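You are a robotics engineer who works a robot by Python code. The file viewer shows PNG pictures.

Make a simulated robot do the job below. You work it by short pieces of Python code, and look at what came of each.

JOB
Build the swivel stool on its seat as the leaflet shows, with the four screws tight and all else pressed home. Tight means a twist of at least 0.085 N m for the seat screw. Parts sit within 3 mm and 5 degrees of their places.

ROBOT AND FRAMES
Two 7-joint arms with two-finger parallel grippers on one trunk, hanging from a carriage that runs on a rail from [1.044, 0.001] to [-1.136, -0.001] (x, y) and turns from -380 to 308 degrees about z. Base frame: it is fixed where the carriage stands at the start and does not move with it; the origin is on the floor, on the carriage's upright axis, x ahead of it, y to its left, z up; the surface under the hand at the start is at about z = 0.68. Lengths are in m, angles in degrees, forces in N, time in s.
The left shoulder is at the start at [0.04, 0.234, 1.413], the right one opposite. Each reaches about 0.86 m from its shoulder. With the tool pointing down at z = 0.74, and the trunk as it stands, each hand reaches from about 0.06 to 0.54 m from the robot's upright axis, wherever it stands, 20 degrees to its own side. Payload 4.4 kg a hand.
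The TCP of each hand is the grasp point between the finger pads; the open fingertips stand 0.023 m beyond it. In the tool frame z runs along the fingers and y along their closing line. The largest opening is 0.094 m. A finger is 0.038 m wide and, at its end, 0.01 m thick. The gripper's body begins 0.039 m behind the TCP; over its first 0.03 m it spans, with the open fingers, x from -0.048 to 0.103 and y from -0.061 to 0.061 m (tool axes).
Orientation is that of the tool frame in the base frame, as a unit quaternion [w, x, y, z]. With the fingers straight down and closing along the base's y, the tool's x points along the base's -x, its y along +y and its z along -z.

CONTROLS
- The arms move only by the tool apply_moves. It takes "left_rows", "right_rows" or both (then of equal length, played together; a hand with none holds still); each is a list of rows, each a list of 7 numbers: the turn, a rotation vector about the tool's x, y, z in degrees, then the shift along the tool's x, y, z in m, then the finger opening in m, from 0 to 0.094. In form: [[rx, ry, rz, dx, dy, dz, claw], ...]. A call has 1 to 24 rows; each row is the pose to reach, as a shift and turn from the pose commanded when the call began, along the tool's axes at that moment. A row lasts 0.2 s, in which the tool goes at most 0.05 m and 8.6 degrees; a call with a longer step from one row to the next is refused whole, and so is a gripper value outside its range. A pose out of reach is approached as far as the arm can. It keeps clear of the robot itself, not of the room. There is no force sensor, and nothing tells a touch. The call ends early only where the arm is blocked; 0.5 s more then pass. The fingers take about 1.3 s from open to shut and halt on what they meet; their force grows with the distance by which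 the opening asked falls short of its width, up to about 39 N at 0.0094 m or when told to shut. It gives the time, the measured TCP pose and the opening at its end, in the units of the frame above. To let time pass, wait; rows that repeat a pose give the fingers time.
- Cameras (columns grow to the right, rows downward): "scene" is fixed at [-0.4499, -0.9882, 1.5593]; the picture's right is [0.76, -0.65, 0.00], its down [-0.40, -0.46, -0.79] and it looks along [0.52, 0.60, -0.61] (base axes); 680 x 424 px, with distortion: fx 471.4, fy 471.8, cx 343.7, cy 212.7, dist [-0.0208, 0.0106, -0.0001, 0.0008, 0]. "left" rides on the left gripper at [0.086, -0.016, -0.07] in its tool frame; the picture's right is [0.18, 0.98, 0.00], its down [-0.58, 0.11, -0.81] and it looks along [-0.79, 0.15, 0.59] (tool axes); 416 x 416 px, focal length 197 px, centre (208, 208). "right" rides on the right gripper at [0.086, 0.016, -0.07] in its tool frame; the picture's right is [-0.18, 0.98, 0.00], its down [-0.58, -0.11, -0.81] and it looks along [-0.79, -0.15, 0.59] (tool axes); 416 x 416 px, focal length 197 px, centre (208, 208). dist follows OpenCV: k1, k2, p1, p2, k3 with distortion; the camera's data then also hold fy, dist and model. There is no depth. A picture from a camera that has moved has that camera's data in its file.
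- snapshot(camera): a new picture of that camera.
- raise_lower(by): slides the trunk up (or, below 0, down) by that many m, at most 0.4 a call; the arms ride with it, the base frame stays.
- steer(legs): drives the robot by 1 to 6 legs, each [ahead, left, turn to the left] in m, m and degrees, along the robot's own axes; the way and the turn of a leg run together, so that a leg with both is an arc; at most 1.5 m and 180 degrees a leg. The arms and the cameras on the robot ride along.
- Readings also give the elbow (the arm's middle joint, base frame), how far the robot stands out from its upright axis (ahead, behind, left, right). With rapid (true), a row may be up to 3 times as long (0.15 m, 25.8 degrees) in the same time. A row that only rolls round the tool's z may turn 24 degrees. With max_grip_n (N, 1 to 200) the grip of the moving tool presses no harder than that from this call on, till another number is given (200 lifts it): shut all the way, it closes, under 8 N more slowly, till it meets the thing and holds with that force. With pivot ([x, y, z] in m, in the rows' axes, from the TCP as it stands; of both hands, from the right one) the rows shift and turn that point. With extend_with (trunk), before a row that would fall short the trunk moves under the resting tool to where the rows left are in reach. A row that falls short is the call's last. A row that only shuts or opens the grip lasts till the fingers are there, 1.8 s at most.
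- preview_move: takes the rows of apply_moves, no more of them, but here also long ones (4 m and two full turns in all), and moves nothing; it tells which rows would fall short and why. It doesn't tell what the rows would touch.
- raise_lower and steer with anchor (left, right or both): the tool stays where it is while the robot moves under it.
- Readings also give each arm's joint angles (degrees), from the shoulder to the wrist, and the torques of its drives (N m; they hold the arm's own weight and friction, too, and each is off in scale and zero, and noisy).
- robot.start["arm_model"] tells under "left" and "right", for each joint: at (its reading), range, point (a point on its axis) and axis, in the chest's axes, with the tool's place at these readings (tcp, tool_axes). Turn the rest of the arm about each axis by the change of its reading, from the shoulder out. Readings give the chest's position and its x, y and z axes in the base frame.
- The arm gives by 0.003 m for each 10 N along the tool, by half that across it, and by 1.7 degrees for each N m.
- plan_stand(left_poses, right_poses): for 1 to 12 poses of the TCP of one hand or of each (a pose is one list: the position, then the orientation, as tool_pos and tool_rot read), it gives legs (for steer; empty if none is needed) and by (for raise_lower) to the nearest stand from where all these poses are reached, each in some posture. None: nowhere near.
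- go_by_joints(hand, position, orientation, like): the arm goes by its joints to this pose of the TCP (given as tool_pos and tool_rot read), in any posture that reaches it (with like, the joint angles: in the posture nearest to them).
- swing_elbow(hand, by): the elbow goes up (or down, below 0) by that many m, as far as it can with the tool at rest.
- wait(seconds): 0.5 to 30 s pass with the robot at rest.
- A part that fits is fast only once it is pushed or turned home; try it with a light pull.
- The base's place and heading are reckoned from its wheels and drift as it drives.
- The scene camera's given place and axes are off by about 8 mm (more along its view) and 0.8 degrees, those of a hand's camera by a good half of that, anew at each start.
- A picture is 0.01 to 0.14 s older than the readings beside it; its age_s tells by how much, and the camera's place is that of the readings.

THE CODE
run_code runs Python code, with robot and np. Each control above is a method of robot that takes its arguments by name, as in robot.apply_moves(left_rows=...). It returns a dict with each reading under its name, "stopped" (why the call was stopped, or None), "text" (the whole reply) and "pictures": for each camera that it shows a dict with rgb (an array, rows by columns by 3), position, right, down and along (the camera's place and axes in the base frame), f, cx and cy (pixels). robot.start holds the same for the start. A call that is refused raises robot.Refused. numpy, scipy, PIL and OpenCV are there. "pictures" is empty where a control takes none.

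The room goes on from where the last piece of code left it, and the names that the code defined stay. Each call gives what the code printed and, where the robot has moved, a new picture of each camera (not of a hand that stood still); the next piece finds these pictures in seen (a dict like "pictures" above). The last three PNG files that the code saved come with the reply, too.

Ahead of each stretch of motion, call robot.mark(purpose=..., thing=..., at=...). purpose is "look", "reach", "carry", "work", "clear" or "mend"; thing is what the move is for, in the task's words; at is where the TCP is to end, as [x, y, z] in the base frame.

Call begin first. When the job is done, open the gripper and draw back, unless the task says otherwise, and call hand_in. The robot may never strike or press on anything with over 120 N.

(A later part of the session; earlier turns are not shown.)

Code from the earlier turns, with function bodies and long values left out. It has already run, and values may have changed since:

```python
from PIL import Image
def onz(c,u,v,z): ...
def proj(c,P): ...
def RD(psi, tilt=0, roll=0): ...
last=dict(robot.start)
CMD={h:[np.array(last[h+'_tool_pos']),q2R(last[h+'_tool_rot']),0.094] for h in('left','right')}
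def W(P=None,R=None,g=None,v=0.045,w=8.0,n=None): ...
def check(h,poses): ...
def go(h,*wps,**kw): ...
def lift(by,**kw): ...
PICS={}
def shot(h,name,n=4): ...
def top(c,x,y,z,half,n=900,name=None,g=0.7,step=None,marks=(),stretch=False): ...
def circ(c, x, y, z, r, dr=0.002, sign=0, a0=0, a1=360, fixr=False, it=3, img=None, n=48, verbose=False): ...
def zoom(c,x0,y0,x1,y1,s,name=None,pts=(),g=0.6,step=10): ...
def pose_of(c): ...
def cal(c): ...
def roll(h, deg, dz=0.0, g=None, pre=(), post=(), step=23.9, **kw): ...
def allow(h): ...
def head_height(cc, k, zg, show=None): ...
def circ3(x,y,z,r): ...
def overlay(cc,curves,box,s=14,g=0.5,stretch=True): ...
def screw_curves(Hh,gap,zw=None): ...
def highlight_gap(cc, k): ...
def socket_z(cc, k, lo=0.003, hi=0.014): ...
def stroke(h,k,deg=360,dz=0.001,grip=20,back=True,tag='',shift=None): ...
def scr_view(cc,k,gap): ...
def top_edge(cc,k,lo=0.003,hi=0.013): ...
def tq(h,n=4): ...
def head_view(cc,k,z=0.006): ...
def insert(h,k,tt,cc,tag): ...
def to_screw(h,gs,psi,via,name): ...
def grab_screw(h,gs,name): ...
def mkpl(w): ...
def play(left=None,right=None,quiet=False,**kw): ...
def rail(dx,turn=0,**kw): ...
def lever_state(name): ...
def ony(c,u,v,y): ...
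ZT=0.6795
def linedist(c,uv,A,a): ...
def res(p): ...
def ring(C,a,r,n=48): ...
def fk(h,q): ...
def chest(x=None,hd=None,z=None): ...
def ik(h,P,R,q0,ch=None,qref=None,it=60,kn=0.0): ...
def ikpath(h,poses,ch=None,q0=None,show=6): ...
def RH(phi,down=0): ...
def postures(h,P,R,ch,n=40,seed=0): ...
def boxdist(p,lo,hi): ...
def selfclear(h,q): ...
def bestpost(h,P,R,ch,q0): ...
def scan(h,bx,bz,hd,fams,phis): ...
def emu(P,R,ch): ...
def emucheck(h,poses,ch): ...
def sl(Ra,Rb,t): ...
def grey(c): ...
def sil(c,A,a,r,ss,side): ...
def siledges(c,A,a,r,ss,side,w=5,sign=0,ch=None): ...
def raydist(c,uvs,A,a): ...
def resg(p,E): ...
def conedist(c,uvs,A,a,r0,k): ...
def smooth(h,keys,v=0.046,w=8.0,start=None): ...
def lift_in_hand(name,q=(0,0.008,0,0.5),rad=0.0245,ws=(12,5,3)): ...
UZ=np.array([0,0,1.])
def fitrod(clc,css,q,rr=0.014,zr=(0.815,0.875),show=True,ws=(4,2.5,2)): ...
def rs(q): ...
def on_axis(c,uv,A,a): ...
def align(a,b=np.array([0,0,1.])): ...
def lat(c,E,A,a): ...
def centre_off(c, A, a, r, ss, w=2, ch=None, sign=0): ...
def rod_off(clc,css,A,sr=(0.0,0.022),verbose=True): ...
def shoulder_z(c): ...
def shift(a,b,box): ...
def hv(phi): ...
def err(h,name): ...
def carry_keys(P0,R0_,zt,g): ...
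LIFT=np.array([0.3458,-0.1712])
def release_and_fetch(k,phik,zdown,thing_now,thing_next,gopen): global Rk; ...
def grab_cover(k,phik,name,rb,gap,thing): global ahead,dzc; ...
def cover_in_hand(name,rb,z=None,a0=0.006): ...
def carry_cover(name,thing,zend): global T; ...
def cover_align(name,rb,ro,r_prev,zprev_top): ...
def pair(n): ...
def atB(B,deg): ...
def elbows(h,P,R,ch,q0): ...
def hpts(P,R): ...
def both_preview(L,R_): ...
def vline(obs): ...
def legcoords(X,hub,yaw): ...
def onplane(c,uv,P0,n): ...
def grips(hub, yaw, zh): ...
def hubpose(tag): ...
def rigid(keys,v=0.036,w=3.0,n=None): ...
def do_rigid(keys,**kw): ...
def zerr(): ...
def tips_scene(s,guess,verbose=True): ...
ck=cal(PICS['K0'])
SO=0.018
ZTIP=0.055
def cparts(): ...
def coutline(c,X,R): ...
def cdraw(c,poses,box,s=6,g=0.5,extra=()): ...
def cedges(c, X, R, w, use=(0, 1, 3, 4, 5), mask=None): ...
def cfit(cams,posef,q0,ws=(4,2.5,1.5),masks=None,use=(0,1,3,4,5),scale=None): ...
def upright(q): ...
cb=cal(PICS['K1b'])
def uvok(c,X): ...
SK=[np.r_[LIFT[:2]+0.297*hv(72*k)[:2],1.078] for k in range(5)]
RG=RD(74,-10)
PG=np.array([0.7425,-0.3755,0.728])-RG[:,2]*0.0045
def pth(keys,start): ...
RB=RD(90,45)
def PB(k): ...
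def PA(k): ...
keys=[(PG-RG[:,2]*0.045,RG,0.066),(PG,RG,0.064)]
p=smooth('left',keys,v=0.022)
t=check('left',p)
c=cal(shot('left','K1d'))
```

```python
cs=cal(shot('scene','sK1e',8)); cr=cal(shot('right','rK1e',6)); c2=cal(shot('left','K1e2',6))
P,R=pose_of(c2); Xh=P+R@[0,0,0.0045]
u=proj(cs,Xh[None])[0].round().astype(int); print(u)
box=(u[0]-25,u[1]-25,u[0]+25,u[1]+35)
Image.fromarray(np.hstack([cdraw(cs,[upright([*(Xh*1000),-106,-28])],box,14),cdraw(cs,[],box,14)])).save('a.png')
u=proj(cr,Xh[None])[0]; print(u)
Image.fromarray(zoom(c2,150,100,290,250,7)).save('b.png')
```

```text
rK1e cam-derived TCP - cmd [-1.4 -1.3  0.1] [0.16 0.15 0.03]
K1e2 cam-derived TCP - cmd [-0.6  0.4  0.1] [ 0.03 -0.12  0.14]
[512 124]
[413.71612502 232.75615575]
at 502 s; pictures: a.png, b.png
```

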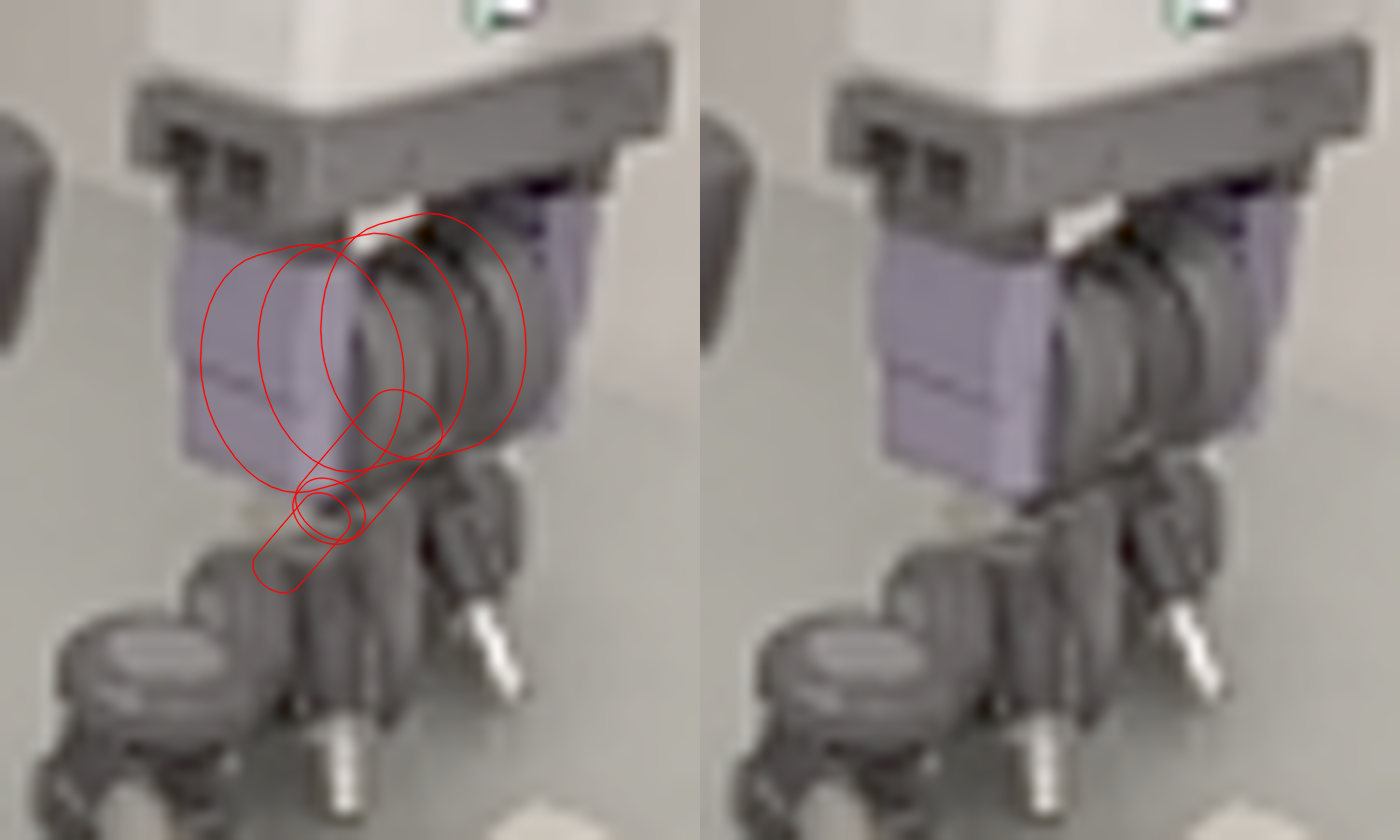

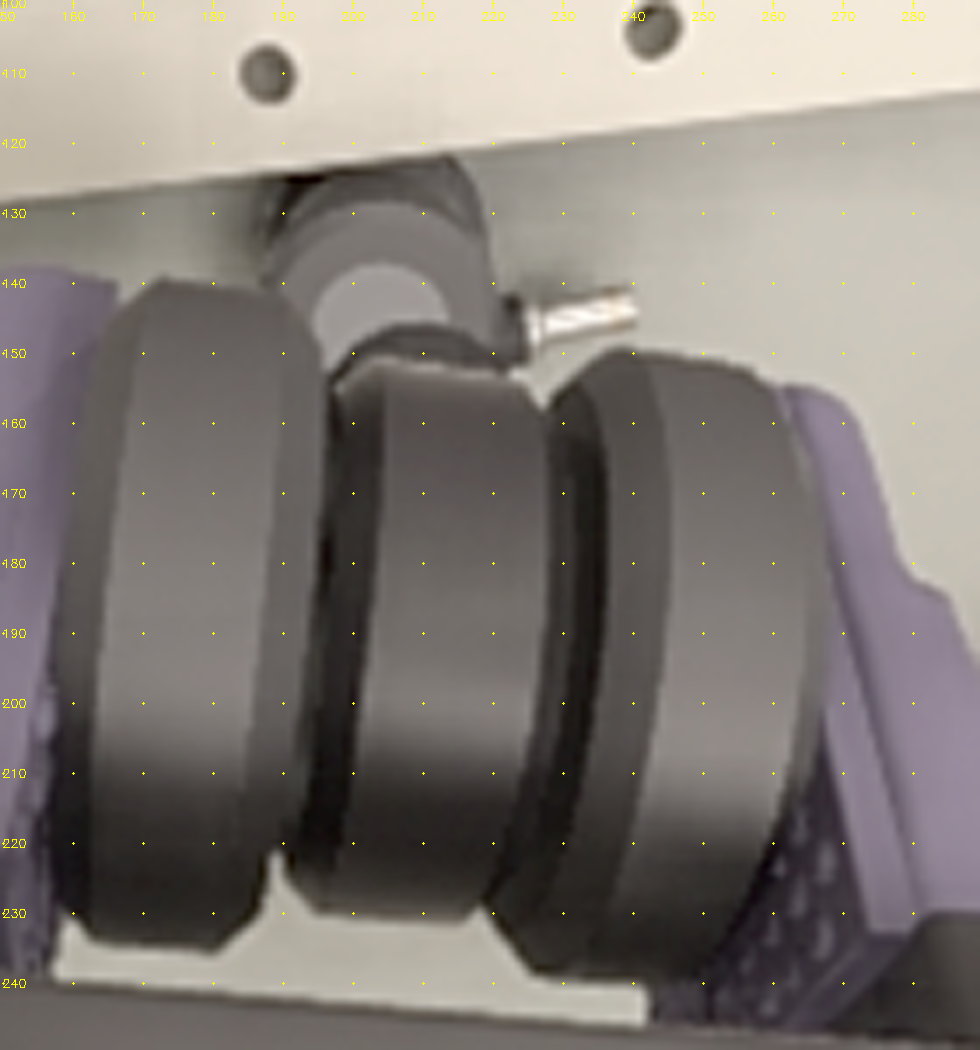

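```python
def mkCP(r=0.025,hw=0.0255,hi=0.0085,ch=0.003,cr=0.002,so=0.018,rh=0.0088,zc=0.033,zt=0.055,rs=0.0055,rhood=0.0225):
    th=np.linspace(0,2*np.pi,48,endpoint=False)
    def ringy(rr,y): return np.c_[rr*np.cos(th),np.full(48,y),rr*np.sin(th)]
    def ringz(rr,z): return np.c_[so+rr*np.cos(th),rr*np.sin(th),np.full(48,z)]
    wh=lambda s:np.vstack([ringy(r-cr,s*hi),ringy(r,s*(hi+ch)),ringy(r,s*(hw-ch)),ringy(r-cr*1.5,s*hw)])
    return [wh(-1),wh(1),np.vstack([ringy(rhood,-0.005),ringy(rhood,0.005),ringy(rhood-0.002,-0.007),ringy(rhood-0.002,0.007)]),np.vstack([ringz(rh,0.002),ringz(rh,zc-0.0025)]),np.vstack([ringz(0.0075,zc-0.0025),ringz(0.0075,zc)]),np.vstack([ringz(rs,zc),ringz(rs,zt-0.001),ringz(rs-0.001,zt)])]
CP=mkCP()
cc=cal(PICS['K1c']); cd=cal(PICS['K1d'])
q=cfit([cb,ck,cc],upright,[742.5,-375.5,728,-106,10])
X1,R1=upright(q); print(X1+R1@[SO,0,ZTIP])
Image.fromarray(np.hstack([cdraw(cc,[(X1,R1)],(150,95,280,250),6),cdraw(cb,[(X1,R1)],(175,55,265,175),6*155/120)[:930]])).save('a.png')
P,R=pose_of(cc); print('in tool',(X1-P)@R*1000)
ims=[]
P,R=pose_of(c2); Xh=P+R@[0,0,0.0045]; u=proj(cs,Xh[None])[0].round().astype(int); box=(u[0]-18,u[1]-15,u[0]+18,u[1]+25)
for a in(-40,-50,-60):
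    ims.append(cdraw(cs,[upright([*((Xh+cs['right']*0.006+cs['down']*0.002)*1000),-106,a])],box,14))
Image.fromarray(np.hstack(ims)).save('b.png')
```

```text
fit [ 741.71 -374.88  728.06 -104.8    11.68] n 355 median px 0.53
[ 0.73436302 -0.40268289  0.677838  ]
in tool [1.77779167 1.44987506 3.44245513]
at 502 s; pictures: a.png, b.png
```

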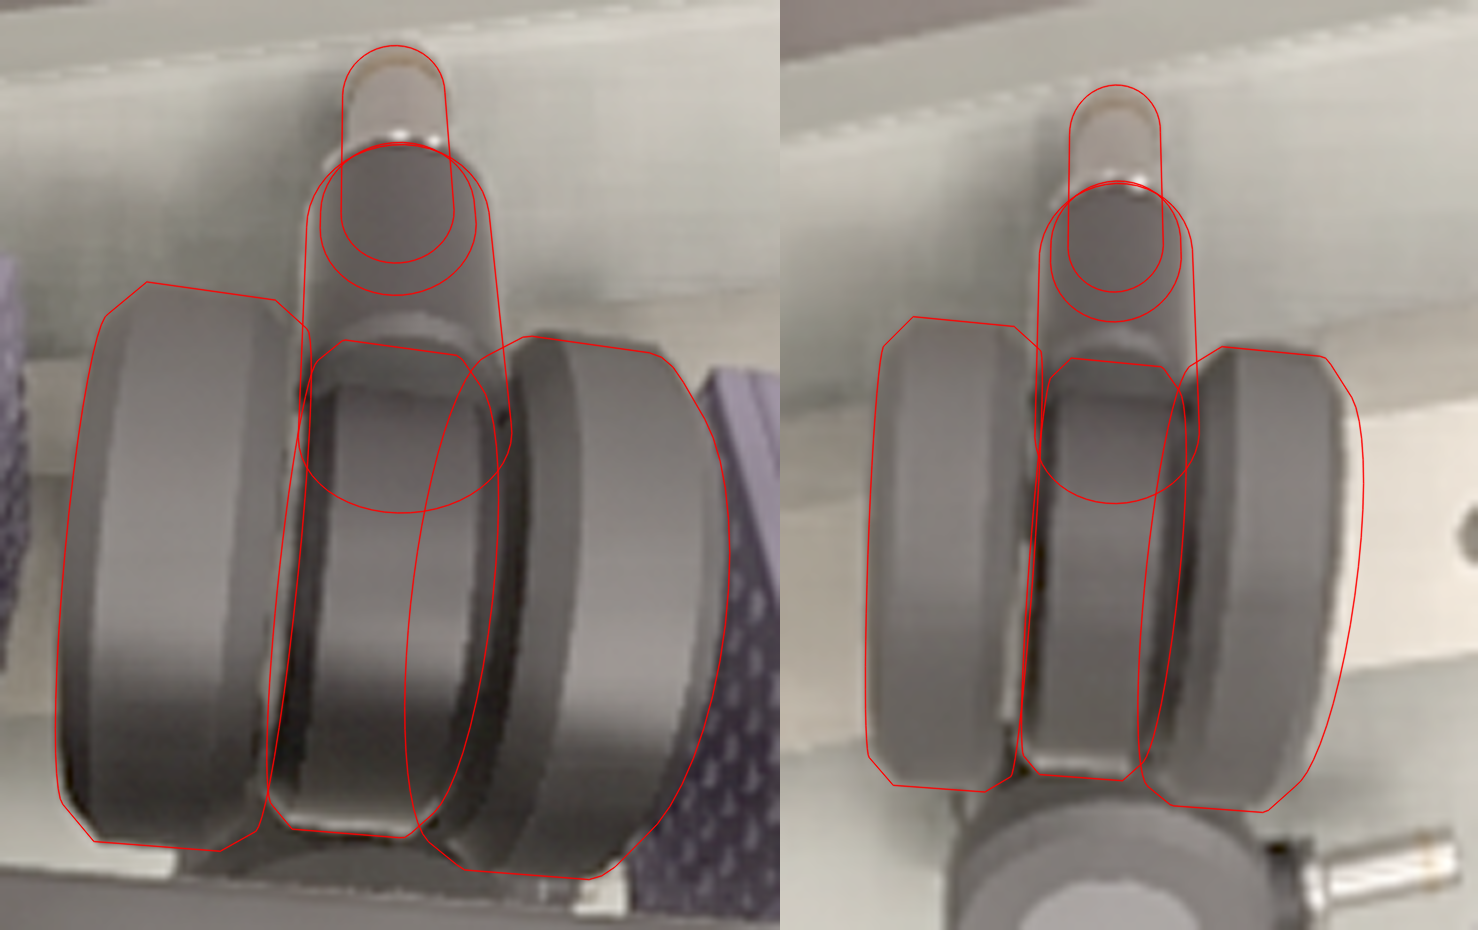

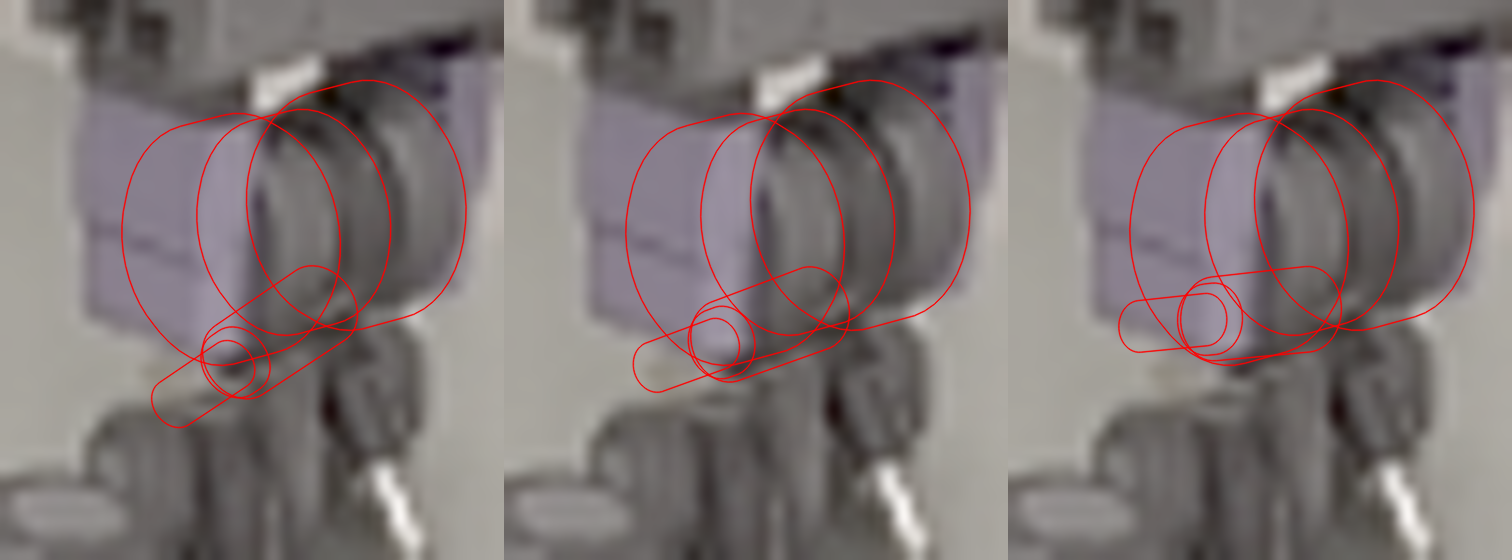

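```python
AX=np.array([0.002,0,0.0035])
def axle(M,sd,th,h,s=0.0):
    t=np.radians(th); return np.array(M)+sd*(s+ZTIP*np.sin(t)-SO*np.cos(t))+UZ*(h+ZTIP*np.cos(t)+SO*np.sin(t))
SD=hv(180)
for psi,tl in[(0,32),(0,25),(30,32)]:
    Rp=RD(psi,tl); sd=hv(psi+180); Ph=axle(SK[0],sd,47,0.03)-Rp@AX
    keys=[(np.array([0.745,-0.365,1.08]),sl(CMD['left'][1],Rp,0.35),0),(np.array([0.70,-0.29,1.185]),sl(CMD['left'][1],Rp,0.7),0),(Ph,Rp,0)]
    p=smooth('left',keys); pe=p+[(axle(SK[0],sd,0,0)-Rp@AX,Rp,0),(axle(SK[0],sd,0,-0.03)-Rp@AX,Rp,0)]
    print(psi,tl,len(p),check('left',pe)[:250]); o=ikpath('left',pe,show=0); print([x[0].round(0) for x in o[-3:]],o[-1][2][3].round(2),min(selfclear('left',x[0]) for x in o))
```

```text
0 32 11 every row is in reach
[array([  66.,   -4., -132.,  117.,   67.,  -96., -145.]), array([  66.,    1., -137.,  118.,   62.,  -92., -146.]), array([  63.,    1., -139.,  113.,   59.,  -90., -148.])] [ 0.81 -0.32  1.41] 0.07548621276652666
0 25 11 every row is in reach
[array([  67.,   -1., -131.,  120.,   62.,  -91., -145.]), array([  67.,    5., -137.,  121.,   56.,  -87., -146.]), array([  64.,    4., -138.,  116.,   54.,  -85., -148.])] [ 0.83 -0.32  1.42] 0.08306518051599808
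30 32 10 every row is in reach
[array([  65.,    4., -124.,  113.,   76.,  -91., -130.]), array([  63.,    9., -129.,  115.,   70.,  -88., -130.]), array([  60.,    8., -130.,  110.,   68.,  -86., -132.])] [ 0.85 -0.31  1.4 ] 0.09234043913227087
at 502 s; pictures: scene
```

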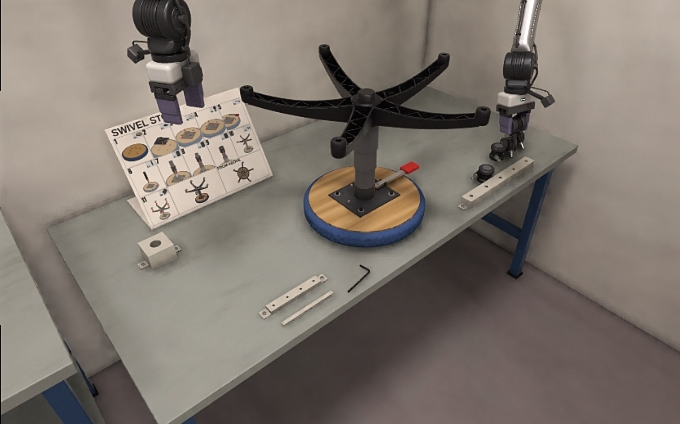

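```python
Rp=RD(0,32); sd=hv(180); Ph=axle(SK[0],sd,47,0.03)-Rp@AX
keys=[(np.array([0.745,-0.365,1.08]),RD(48,4),0),(np.array([0.70,-0.29,1.185]),RD(22,19),0),(Ph,Rp,0)]
p=smooth('left',keys,v=0.04,w=7); t=check('left',p); print(len(p),t)
if t.startswith('every'):
    robot.mark(purpose='carry',thing='caster 1',at=list(map(float,Ph)))
    play(left=p); c=cal(shot('left','K1f',6)); P,R=pose_of(c)
    def hang(P,R,th,ax=None):
        ax=AX if ax is None else ax; y=R[:,1]; s=np.cross(y,-UZ); s/=np.linalg.norm(s); dn=np.cross(s,y); t=np.radians(th)
        return P+R@ax,np.c_[s*np.cos(t)+dn*np.sin(t),y,dn*np.cos(t)-s*np.sin(t)]
    Image.fromarray(cdraw(c,[hang(P,R,47)],(140,40,290,250),5,extra=[ring(SK[0],UZ,0.0055),ring(SK[0],UZ,0.016)])).save('a.png')
```

```text
13 every row is in reach
left t 505.0 P [ 0.6141 -0.1728  1.1629] err mm [-0.6 -1.6  0.2] rot err [ 0.08 -0.3   0.14] g 0.0486
   q [67.3, -5.2, -132.8, 115.9, 68.7, -94.0, -144.3] tau [15.0, -3.8, 8.38, 3.02, 0.4, -0.34, -0.04] elbow [0.7727, -0.342, 1.4393]
K1f cam-derived TCP - cmd [-1.4 -1.   1.2] [ 0.02 -0.16  0.21]
at 505 s; pictures: scene, left, a.png
```

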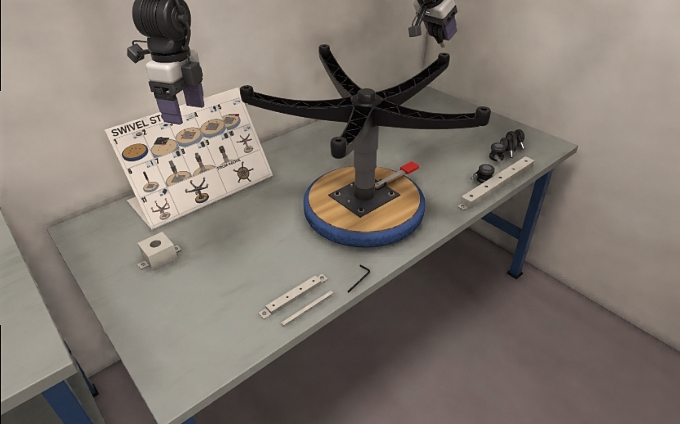

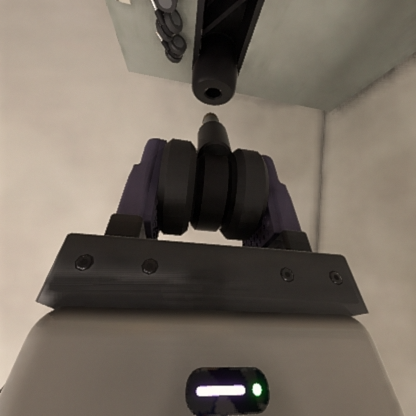

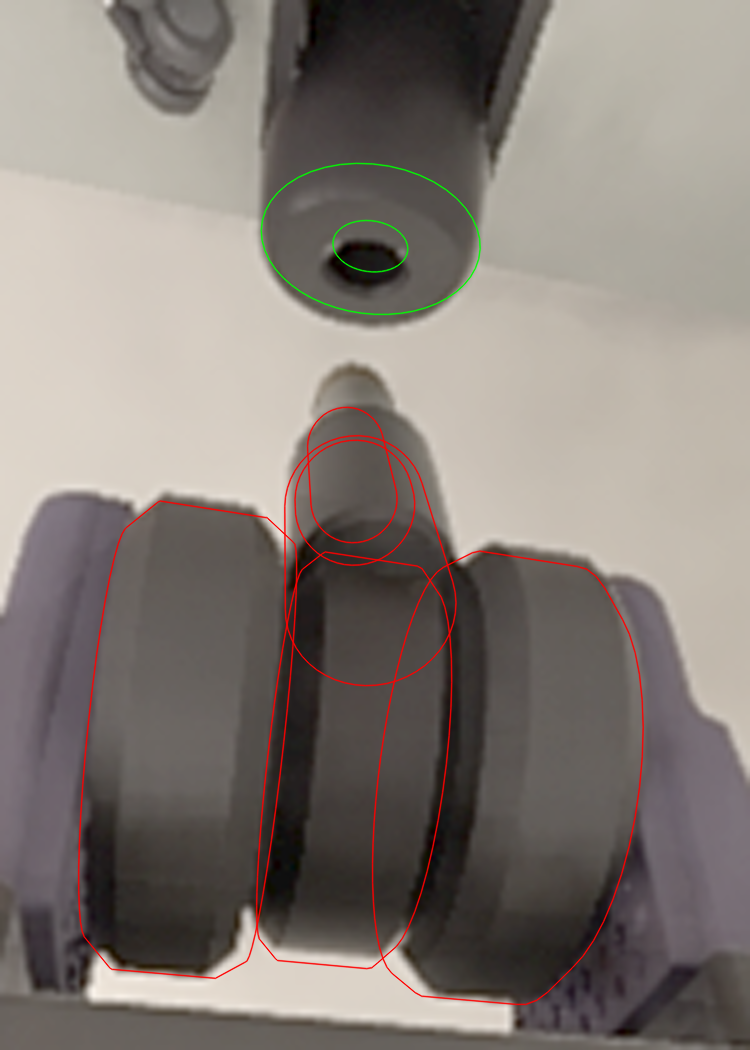

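```python
cf=cal(PICS['K1f']); Pf,Rf=pose_of(cf)
q=cfit([cf],lambda q:hang(Pf,Rf,q[3],np.array(q[:3])/1000),[2,0,3.5,38],ws=(4,2.5,1.5,1.2))
Xc,Rc_=hang(Pf,Rf,q[3],np.array(q[:3])/1000); print('tip',Xc+Rc_@[SO,0,ZTIP])
for k in ['B4l','B4r','B5l','B5r','B6l','B6r','K0','K0r','rK1e']:
    c=cal(PICS[k]); print(k,c['position'].round(3),[(i,uvok(c,SK[i])[0].round(),round(uvok(c,SK[i])[1],2)) for i in range(5) if uvok(c,SK[i])])
Image.fromarray(cdraw(cf,[(Xc,Rc_)],(140,40,290,250),5)).save('a.png')
Image.fromarray(zoom(cf,185,65,245,130,16,g=0.45,step=5)).save('b.png')
```

```text
fit [ 3.7  -0.16  2.79 41.52] n 136 median px 0.21
tip [ 0.63654649 -0.17208663  1.10529231]
B4l [ 0.579 -0.156  1.183] [(2, array([ 92., 292.]), np.float64(0.41)), (3, array([250., 298.]), np.float64(0.47))]
B4r [0.121 0.013 1.209] [(0, array([310., 280.]), np.float64(0.48)), (3, array([ 21., 238.]), np.float64(0.28)), (4, array([173., 290.]), np.float64(0.53))]
B5l [ 0.58  -0.155  1.089] [(2, array([ 75., 345.]), np.float64(0.36)), (3, array([256., 340.]), np.float64(0.42))]
B5r [0.124 0.013 1.114] [(0, array([325., 331.]), np.float64(0.42)), (4, array([168., 332.]), np.float64(0.47))]
B6l [ 0.581 -0.154  1.086] [(2, array([ 77., 343.]), np.float64(0.36)), (3, array([256., 339.]), np.float64(0.42))]
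B6r [0.124 0.013 1.113] [(0, array([325., 330.]), np.float64(0.42)), (4, array([168., 330.]), np.float64(0.47))]
K0 [ 0.732 -0.477  1.096] [(0, array([321., 333.]), np.float64(0.24)), (1, array([381., 341.]), np.float64(0.44))]
K0r [-0.139 -0.045  1.255] [(3, array([270., 241.]), np.float64(0.4)), (4, array([345., 273.]), np.float64(0.58))]
rK1e [-0.14  -0.045  1.229] [(3, array([273., 254.]), np.float64(0.39)), (4, array([349., 283.]), np.float64(0.56))]
at 505 s; pictures: a.png, b.png
```

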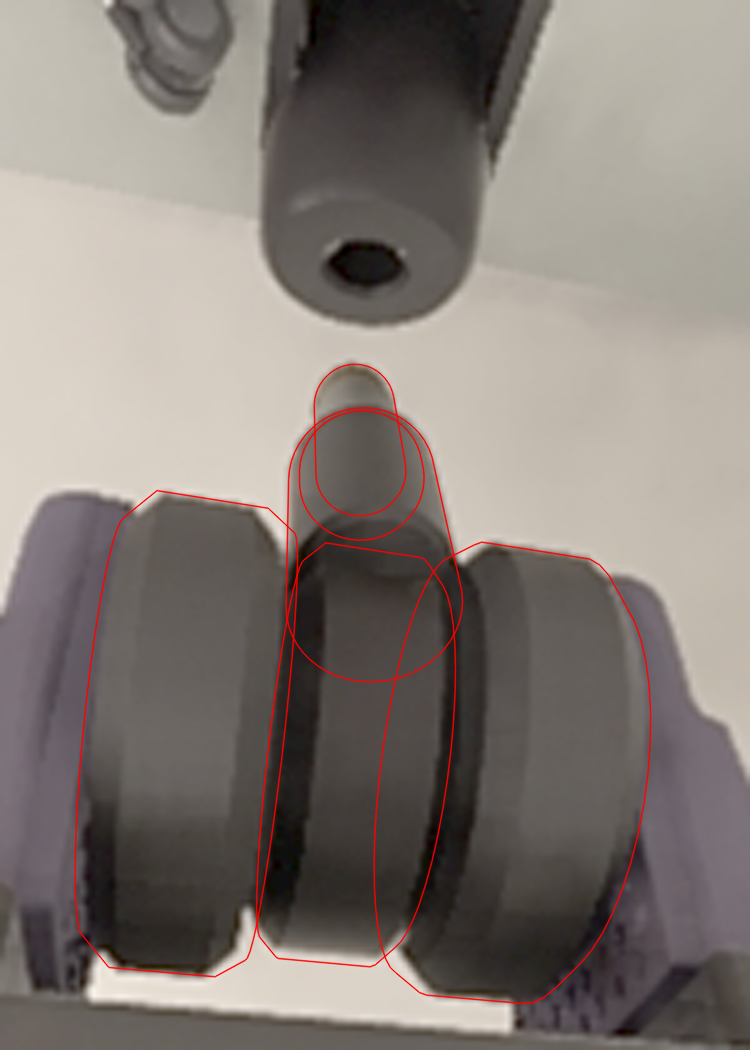

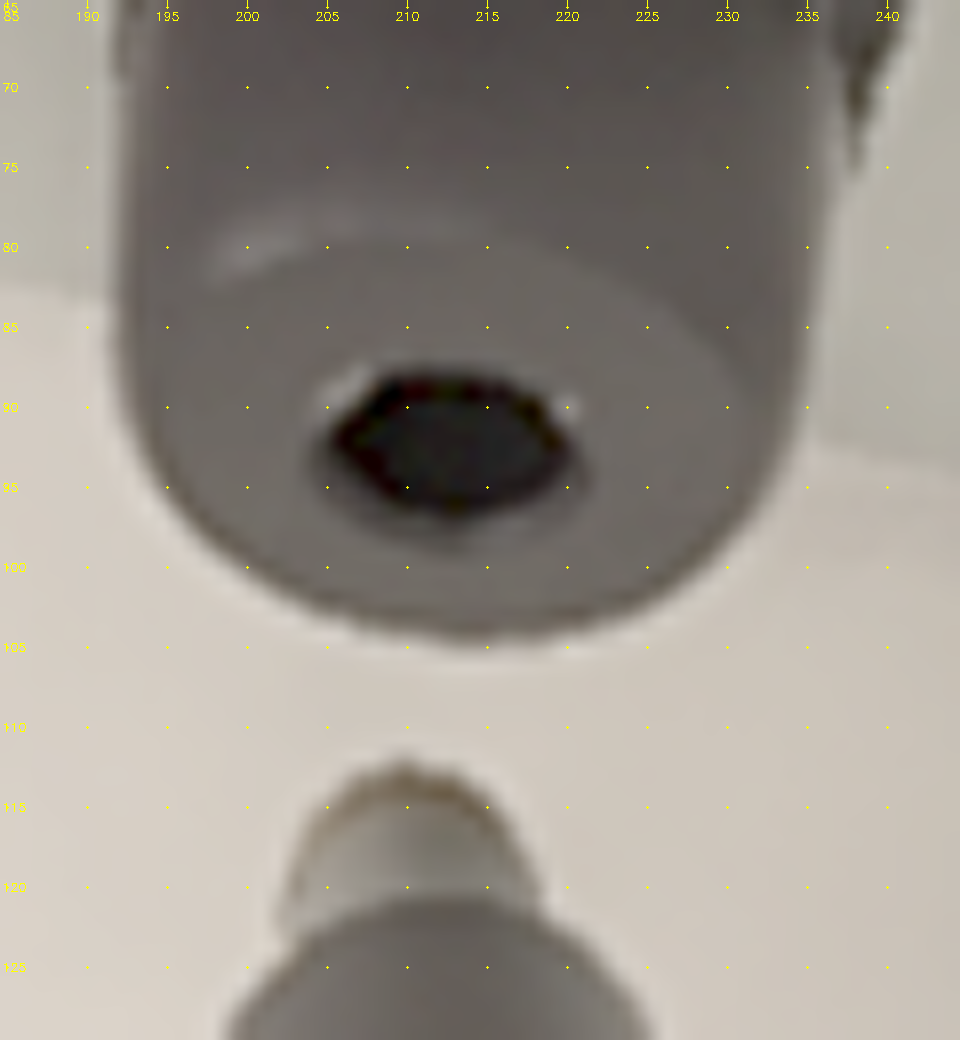

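```python
for z in(1.076,1.078,1.080,1.082): 
    M=onz(cf,212.7,92.6,z); print(M.round(4),'r from axis',np.hypot(*(M[:2]-LIFT[:2])).round(4), circ(cf,M[0],M[1],z,0.0057,0.0015,sign=1).round(4))
cs=cal(shot('scene','sK1f',10))
ims=[]
for k in range(5):
    u=proj(cs,SK[k][None])[0].round().astype(int); ims.append(overlay(cs,[ring(SK[k],UZ,0.0055),ring(SK[k],UZ,0.0145)],(u[0]-10,u[1]-8,u[0]+10,u[1]+14),s=15))
u=proj(cs,Xc[None])[0].round().astype(int); print(u)
Image.fromarray(np.hstack(ims)).save('a.png')
Image.fromarray(cdraw(cs,[(Xc,Rc_)],(u[0]-25,0,u[0]+25,75),12,extra=[ring(SK[0],UZ,0.0055),ring(SK[0],UZ,0.0145)])).save('b.png')
```

```text
[ 0.6499 -0.1707  1.076 ] r from axis 0.3041 [ 0.6496 -0.1707  0.0056  0.1162]
[ 0.647  -0.1711  1.078 ] r from axis 0.3012 [ 0.6467 -0.1711  0.0055  0.1137]
[ 0.6441 -0.1714  1.08  ] r from axis 0.2983 [ 0.6439 -0.1714  0.0054  0.1113]
[ 0.6412 -0.1718  1.082 ] r from axis 0.2954 [ 0.641  -0.1718  0.0053  0.1088]
[439  28]
at 505 s; pictures: a.png, b.png
```

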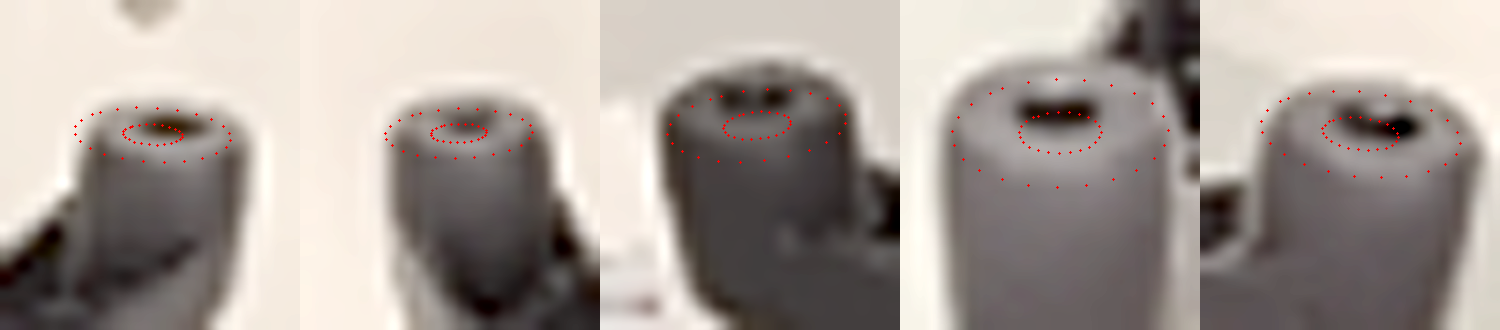

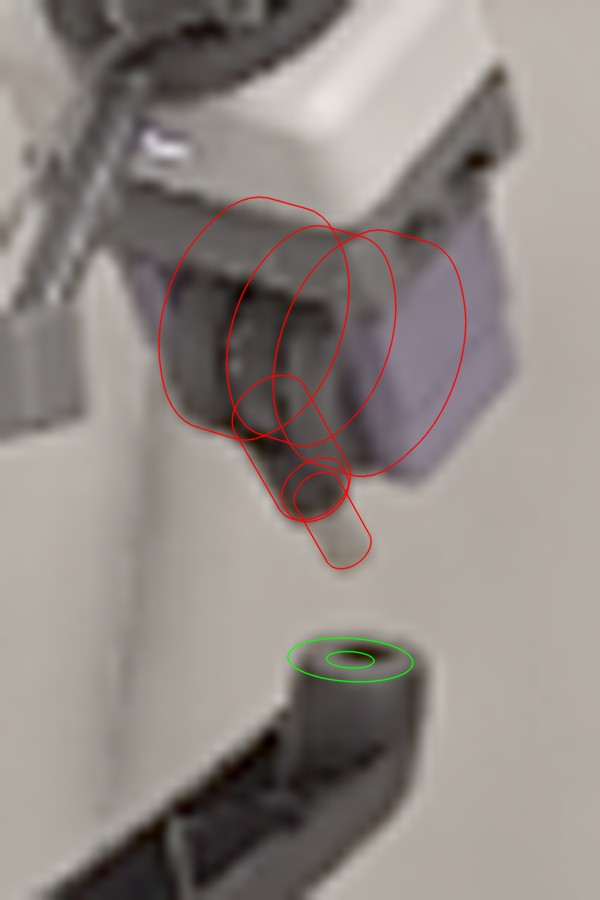

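```python
M0=np.array([0.6455,-0.1713,1.079]); AX=np.array([0.003,-0.0001,0.003])
OFF=Pf-CMD['left'][0]; print(OFF)
def tcpA(M,sd,th,h,s=0.0,R=None): return axle(M,sd,th,h,s)-R@AX-OFF
keys=[(tcpA(M0,sd,41,0.009,0.001,Rp),Rp,0),(tcpA(M0,sd,41,0.001,-0.0005,Rp),Rp,0)]
p=smooth('left',keys,v=0.009); print(len(p),check('left',p))
robot.mark(purpose='carry',thing='caster 1',at=list(map(float,keys[-1][0])))
play(left=p); c=cal(shot('left','K1g',6)); P,R=pose_of(c)
q=cfit([c],lambda q:hang(P,R,q[0],AX),[41],ws=(3,2,1.2),use=(3,))
Xc,Rc_=hang(P,R,q[0]); print('tip-mouth',((Xc+Rc_@[SO,0,ZTIP]-M0)*1000).round(1))
Image.fromarray(np.hstack([cdraw(c,[(Xc,Rc_)],(180,80,250,160),11,g=0.45,extra=[ring(M0,UZ,0.0055),ring(M0,UZ,0.0145)]),cdraw(c,[],(180,80,250,160),11,g=0.45)])).save('a.png')
```

```text
[ 0.00050758 -0.00090652  0.00003866]
4 every row is in reach
left t 506.1 P [ 0.6244 -0.1704  1.138 ] err mm [ 0.5 -0.1  0.6] rot err [ 0.05 -0.16  0.25] g 0.0486
   q [65.3, -4.5, -135.5, 113.2, 65.9, -91.8, -145.4] tau [15.24, -3.07, 7.06, 3.22, 0.32, -0.21, 0.1] elbow [0.7775, -0.3354, 1.4304]
K1g cam-derived TCP - cmd [-0.4  1.   1. ] [ 0.15 -0.06  0.23]
fit [41.03] n 21 median px 0.1
tip-mouth [1.6 1.8 1.2]
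at 506 s; pictures: scene, left, a.png
```

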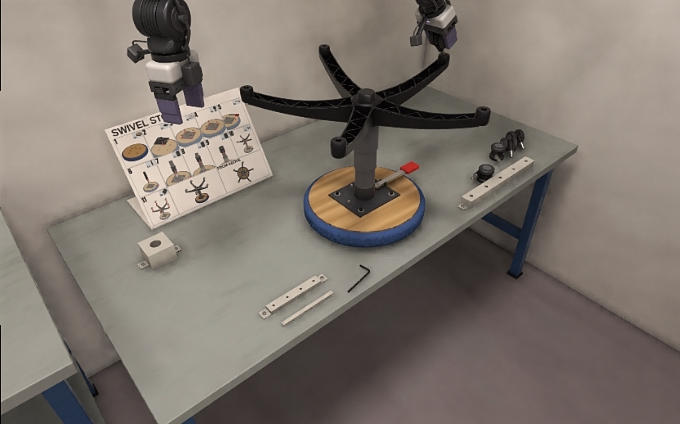

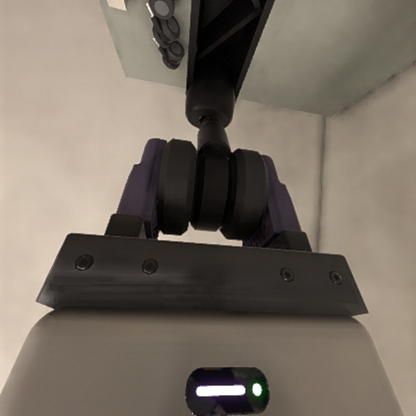

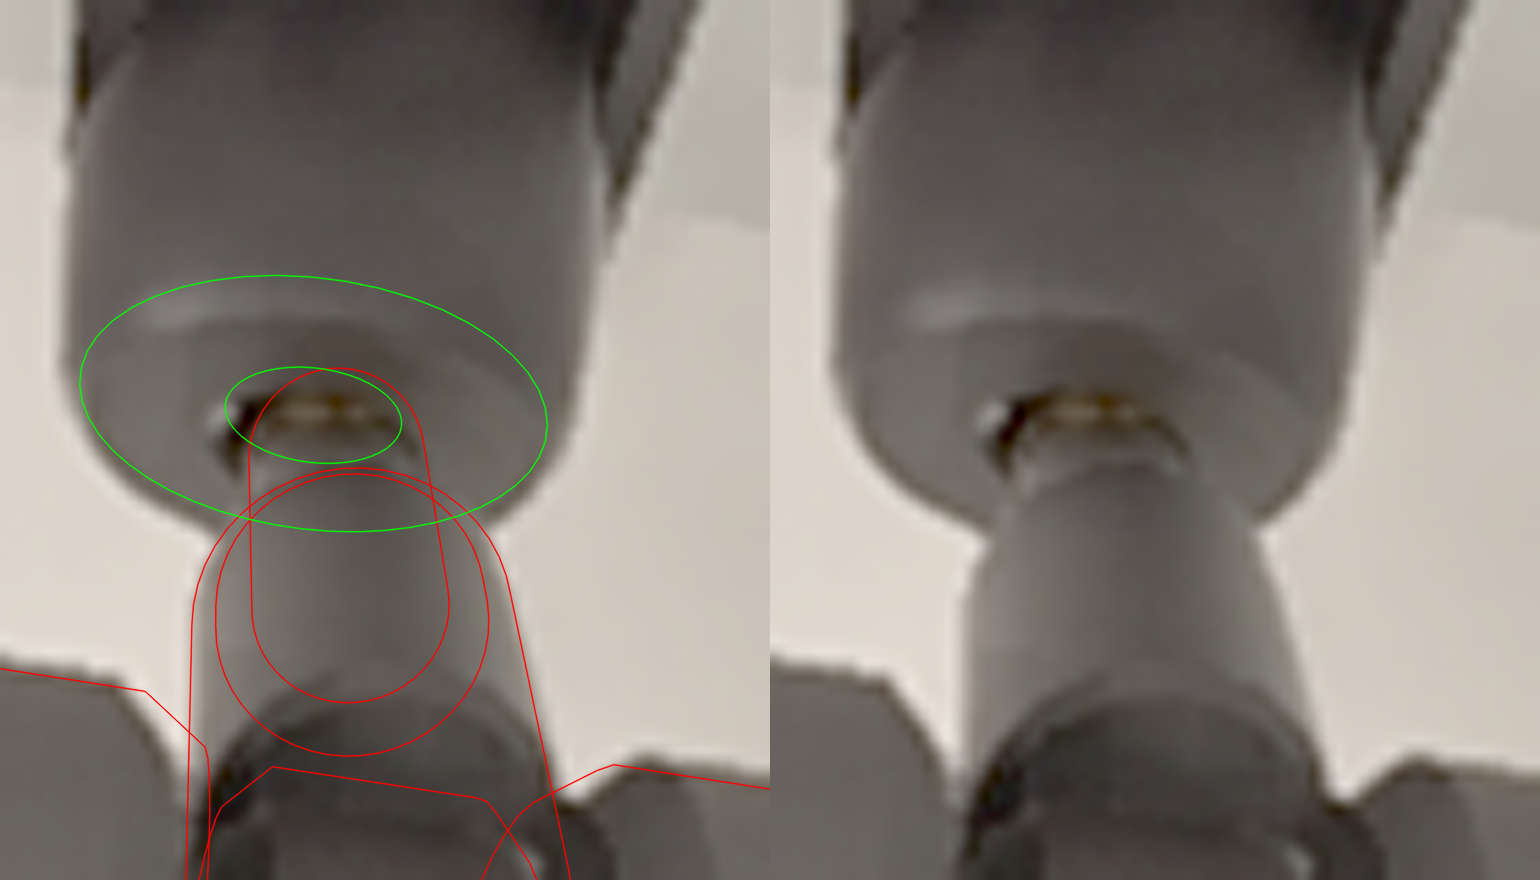

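```python
OFF=P-CMD['left'][0]; M0=np.array([0.6460,-0.1704,1.080])
ARC=[(35,-0.5,-1),(29,-1.2,-0.7),(23,-1.9,-0.5),(17,-2.6,-0.3),(12,-3.3,-0.1),(7,-4.3,0),(3,-5.5,0),(0.5,-7,0),(0,-9,0)]
p=[(tcpA(M0,sd,th,h/1000,s/1000,Rp),Rp,0) for th,h,s in ARC]; print(check('left',p))
robot.mark(purpose='work',thing='caster 1',at=list(map(float,p[-1][0])))
play(left=p); c=cal(shot('left','K1h',6)); P,R=pose_of(c)
Xc,Rc_=hang(P,R,0); print('tip-mouth',((Xc+Rc_@[SO,0,ZTIP]-M0)*1000).round(1))
Image.fromarray(np.hstack([cdraw(c,[(Xc,Rc_)],(175,70,255,170),9,g=0.45,extra=[ring(M0,UZ,0.0055),ring(M0,UZ,0.0145)]),cdraw(c,[],(175,70,255,170),9,g=0.45)])).save('a.png')
```

```text
every row is in reach
left t 508.4 P [ 0.6653 -0.1726  1.1405] err mm [ 1.9 -1.6 10.6] rot err [ 0.22 -0.41  0.06] g 0.0486
   q [67.4, 0.2, -138.2, 117.6, 63.1, -90.3, -145.1] tau [9.75, -2.76, 5.81, -2.71, -2.41, 3.0, -0.01] elbow [0.8101, -0.3372, 1.4388]
K1h cam-derived TCP - cmd [ 1.4 -0.8 11. ] [ 0.24 -0.4   0.17]
tip-mouth [ 1.5 -1.3  1. ]
at 509 s; pictures: scene, left, a.png
```

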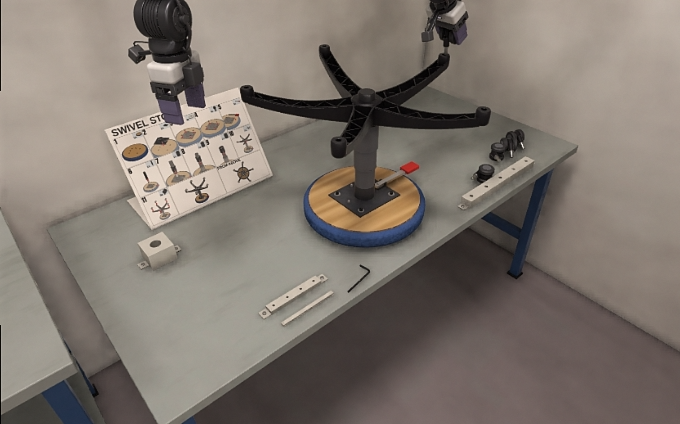

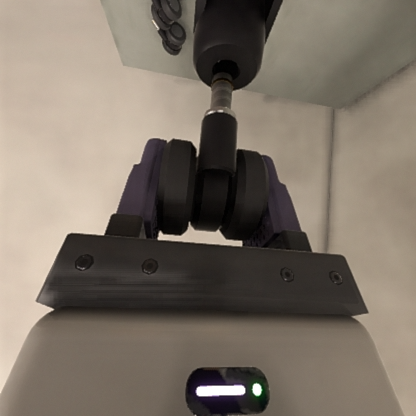

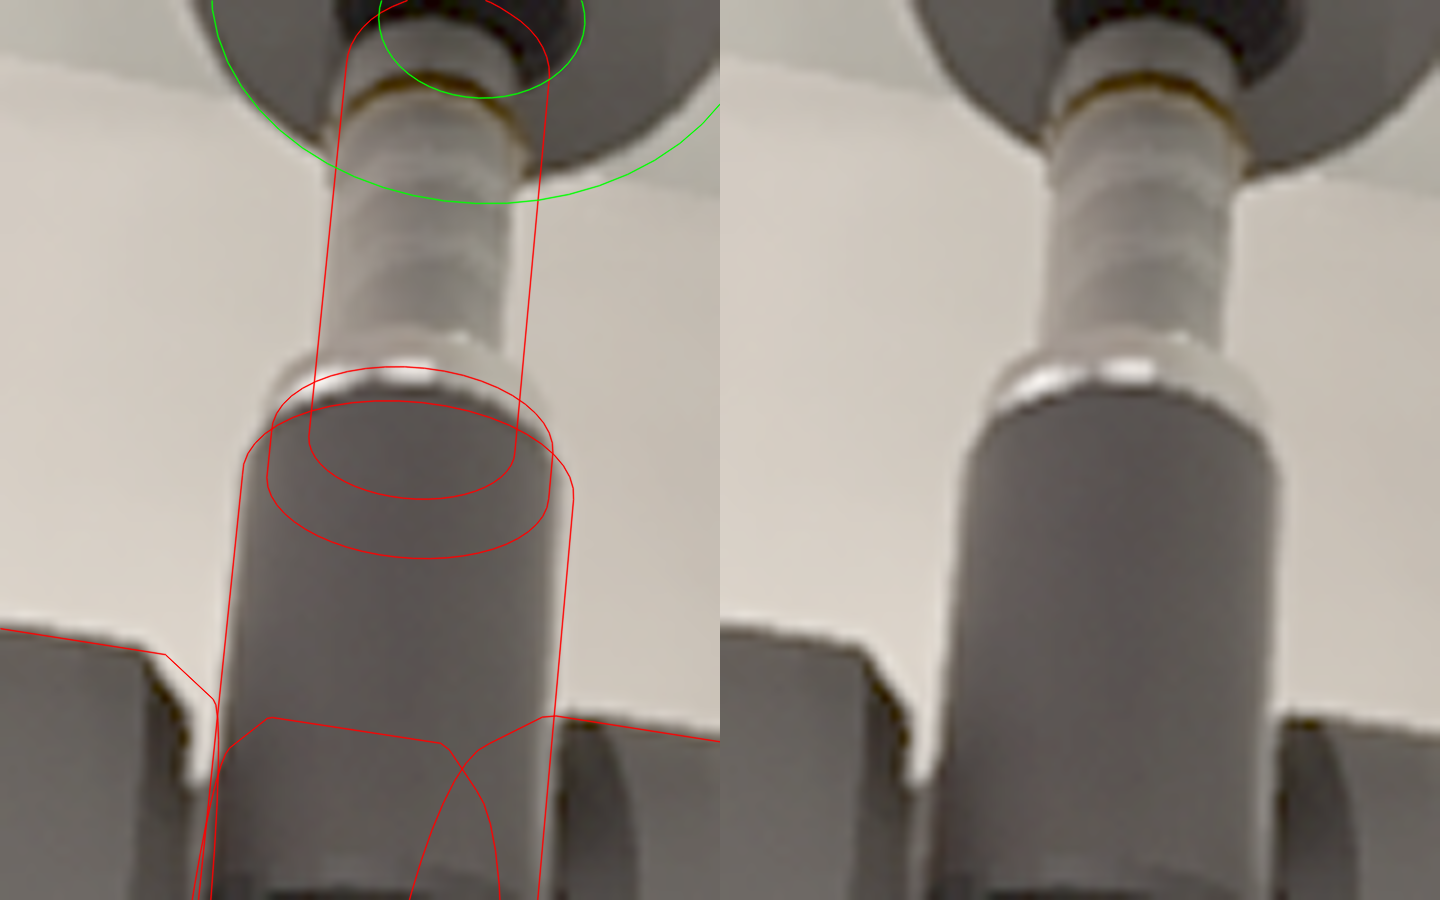

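```python
chh=cal(PICS['K1h'])
Image.fromarray(zoom(chh,190,40,258,125,13,g=0.4,step=5)).save('a.png')
cs2=cal(shot('scene','sK1h',10))
print([np.round(shift(PICS['sK1f'],PICS['sK1h'],b),2) for b in[(235,80,260,100),(330,130,350,160),(470,100,495,130),(315,38,335,60)]])
Xc,Rc_=hang(*pose_of(chh),0); u=proj(cs2,Xc[None])[0].round().astype(int)
Image.fromarray(np.hstack([cdraw(cs2,[(Xc,Rc_)],(u[0]-25,10,u[0]+15,75),14,extra=[ring(M0,UZ,0.0055),ring(M0,UZ,0.0145)]),cdraw(cs2,[],(u[0]-25,10,u[0]+15,75),14)])).save('b.png')
```

```text
[array([ 0.17, -0.24], dtype=float32), array([ 0.17, -0.3 ], dtype=float32), array([0.12, 0.03], dtype=float32), array([0.21, 0.1 ], dtype=float32)]
at 509 s; pictures: a.png, b.png
```

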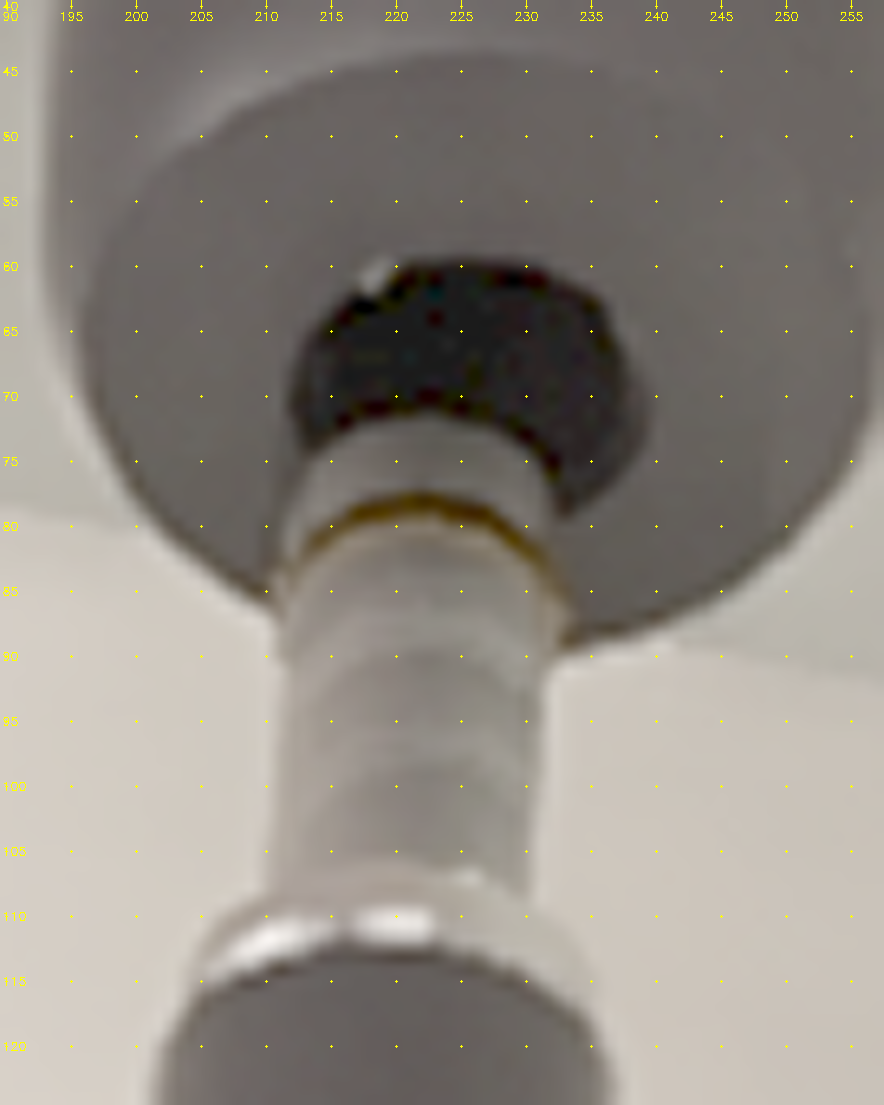

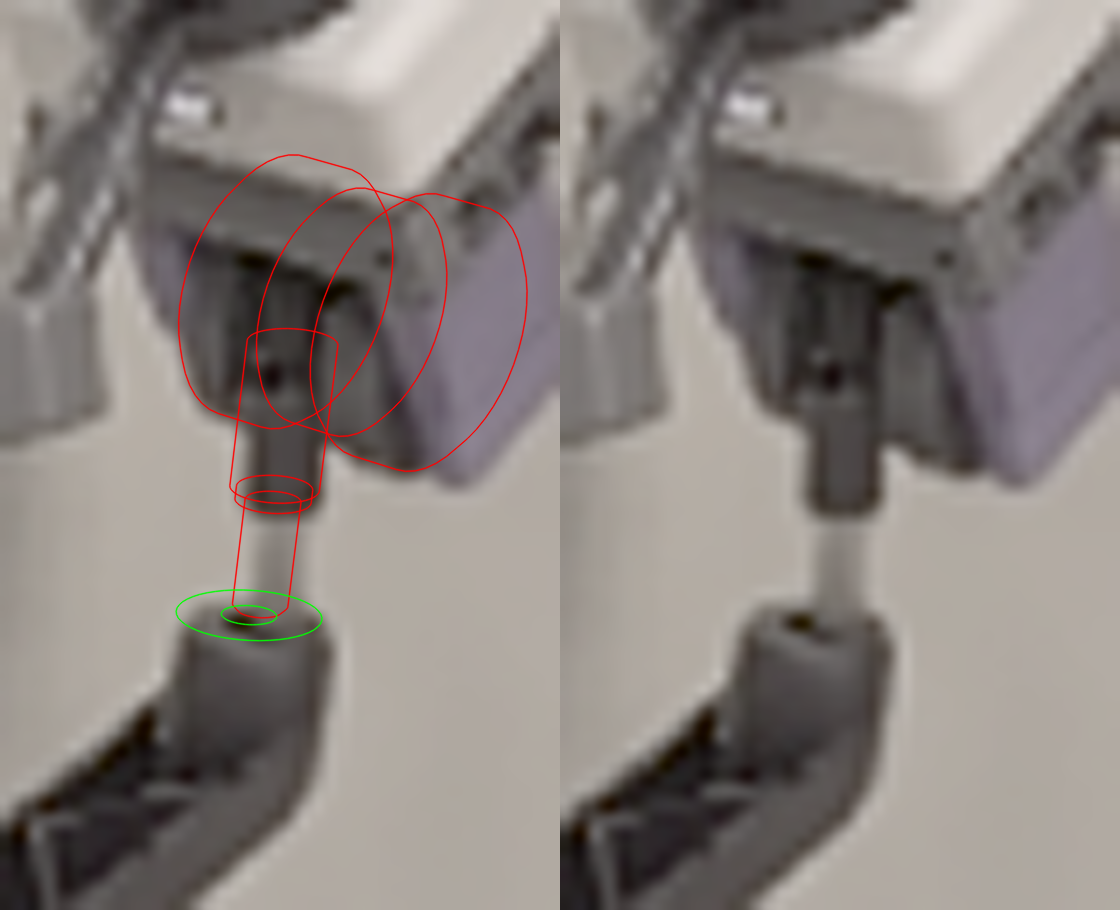

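```python
zs=ZT+0.0255
a=top(cb,0.728,-0.309,zs,0.045,700,g=0.6); b=top(cb,0.728,-0.309,ZT+0.051,0.045,700,g=0.6)
Image.fromarray(np.hstack([a,b])).save('a.png')
for z in (ZT+0.049,ZT+0.051): print(circ(cb,0.7485,-0.3137,z,0.0142,0.003,sign=-1))
cg=cal(PICS['K1g'])
for z in(1.076,1.078,1.080,1.082):
    out=[]
    for c,u,a0,a1 in[(cf,(212.7,92.6),-100,100),(chh,(225.5,68.5),25,110)]:
        M=onz(c,*u,z); out.append(M[:2].round(4))
        w=[np.linalg.norm(onz(c,*e,z)-M) for e in ([(204.3,92.0),(221.4,93.6)] if c is cf else [(211.7,68),(239.5,71)])]; out.append(np.round(np.mean(w),4))
    print(z,out)
Image.fromarray(np.hstack([top(chh,0.646,-0.171,1.079,0.02,700,g=0.4,stretch=True),top(cf,0.646,-0.171,1.079,0.02,700,g=0.4,stretch=True)])).save('b.png')
```

```text
[ 0.7481748  -0.31455496  0.01395428  0.10752276]
[ 0.74797489 -0.31655141  0.01378336  0.10661366]
1.076 [array([ 0.6499, -0.1707]), np.float64(0.0066), array([ 0.6489, -0.1713]), np.float64(0.007)]
1.078 [array([ 0.647 , -0.1711]), np.float64(0.0065), array([ 0.6465, -0.1717]), np.float64(0.0068)]
1.08 [array([ 0.6441, -0.1714]), np.float64(0.0064), array([ 0.6441, -0.1721]), np.float64(0.0067)]
1.082 [array([ 0.6412, -0.1718]), np.float64(0.0062), array([ 0.6418, -0.1725]), np.float64(0.0065)]
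at 509 s; pictures: a.png, b.png
```

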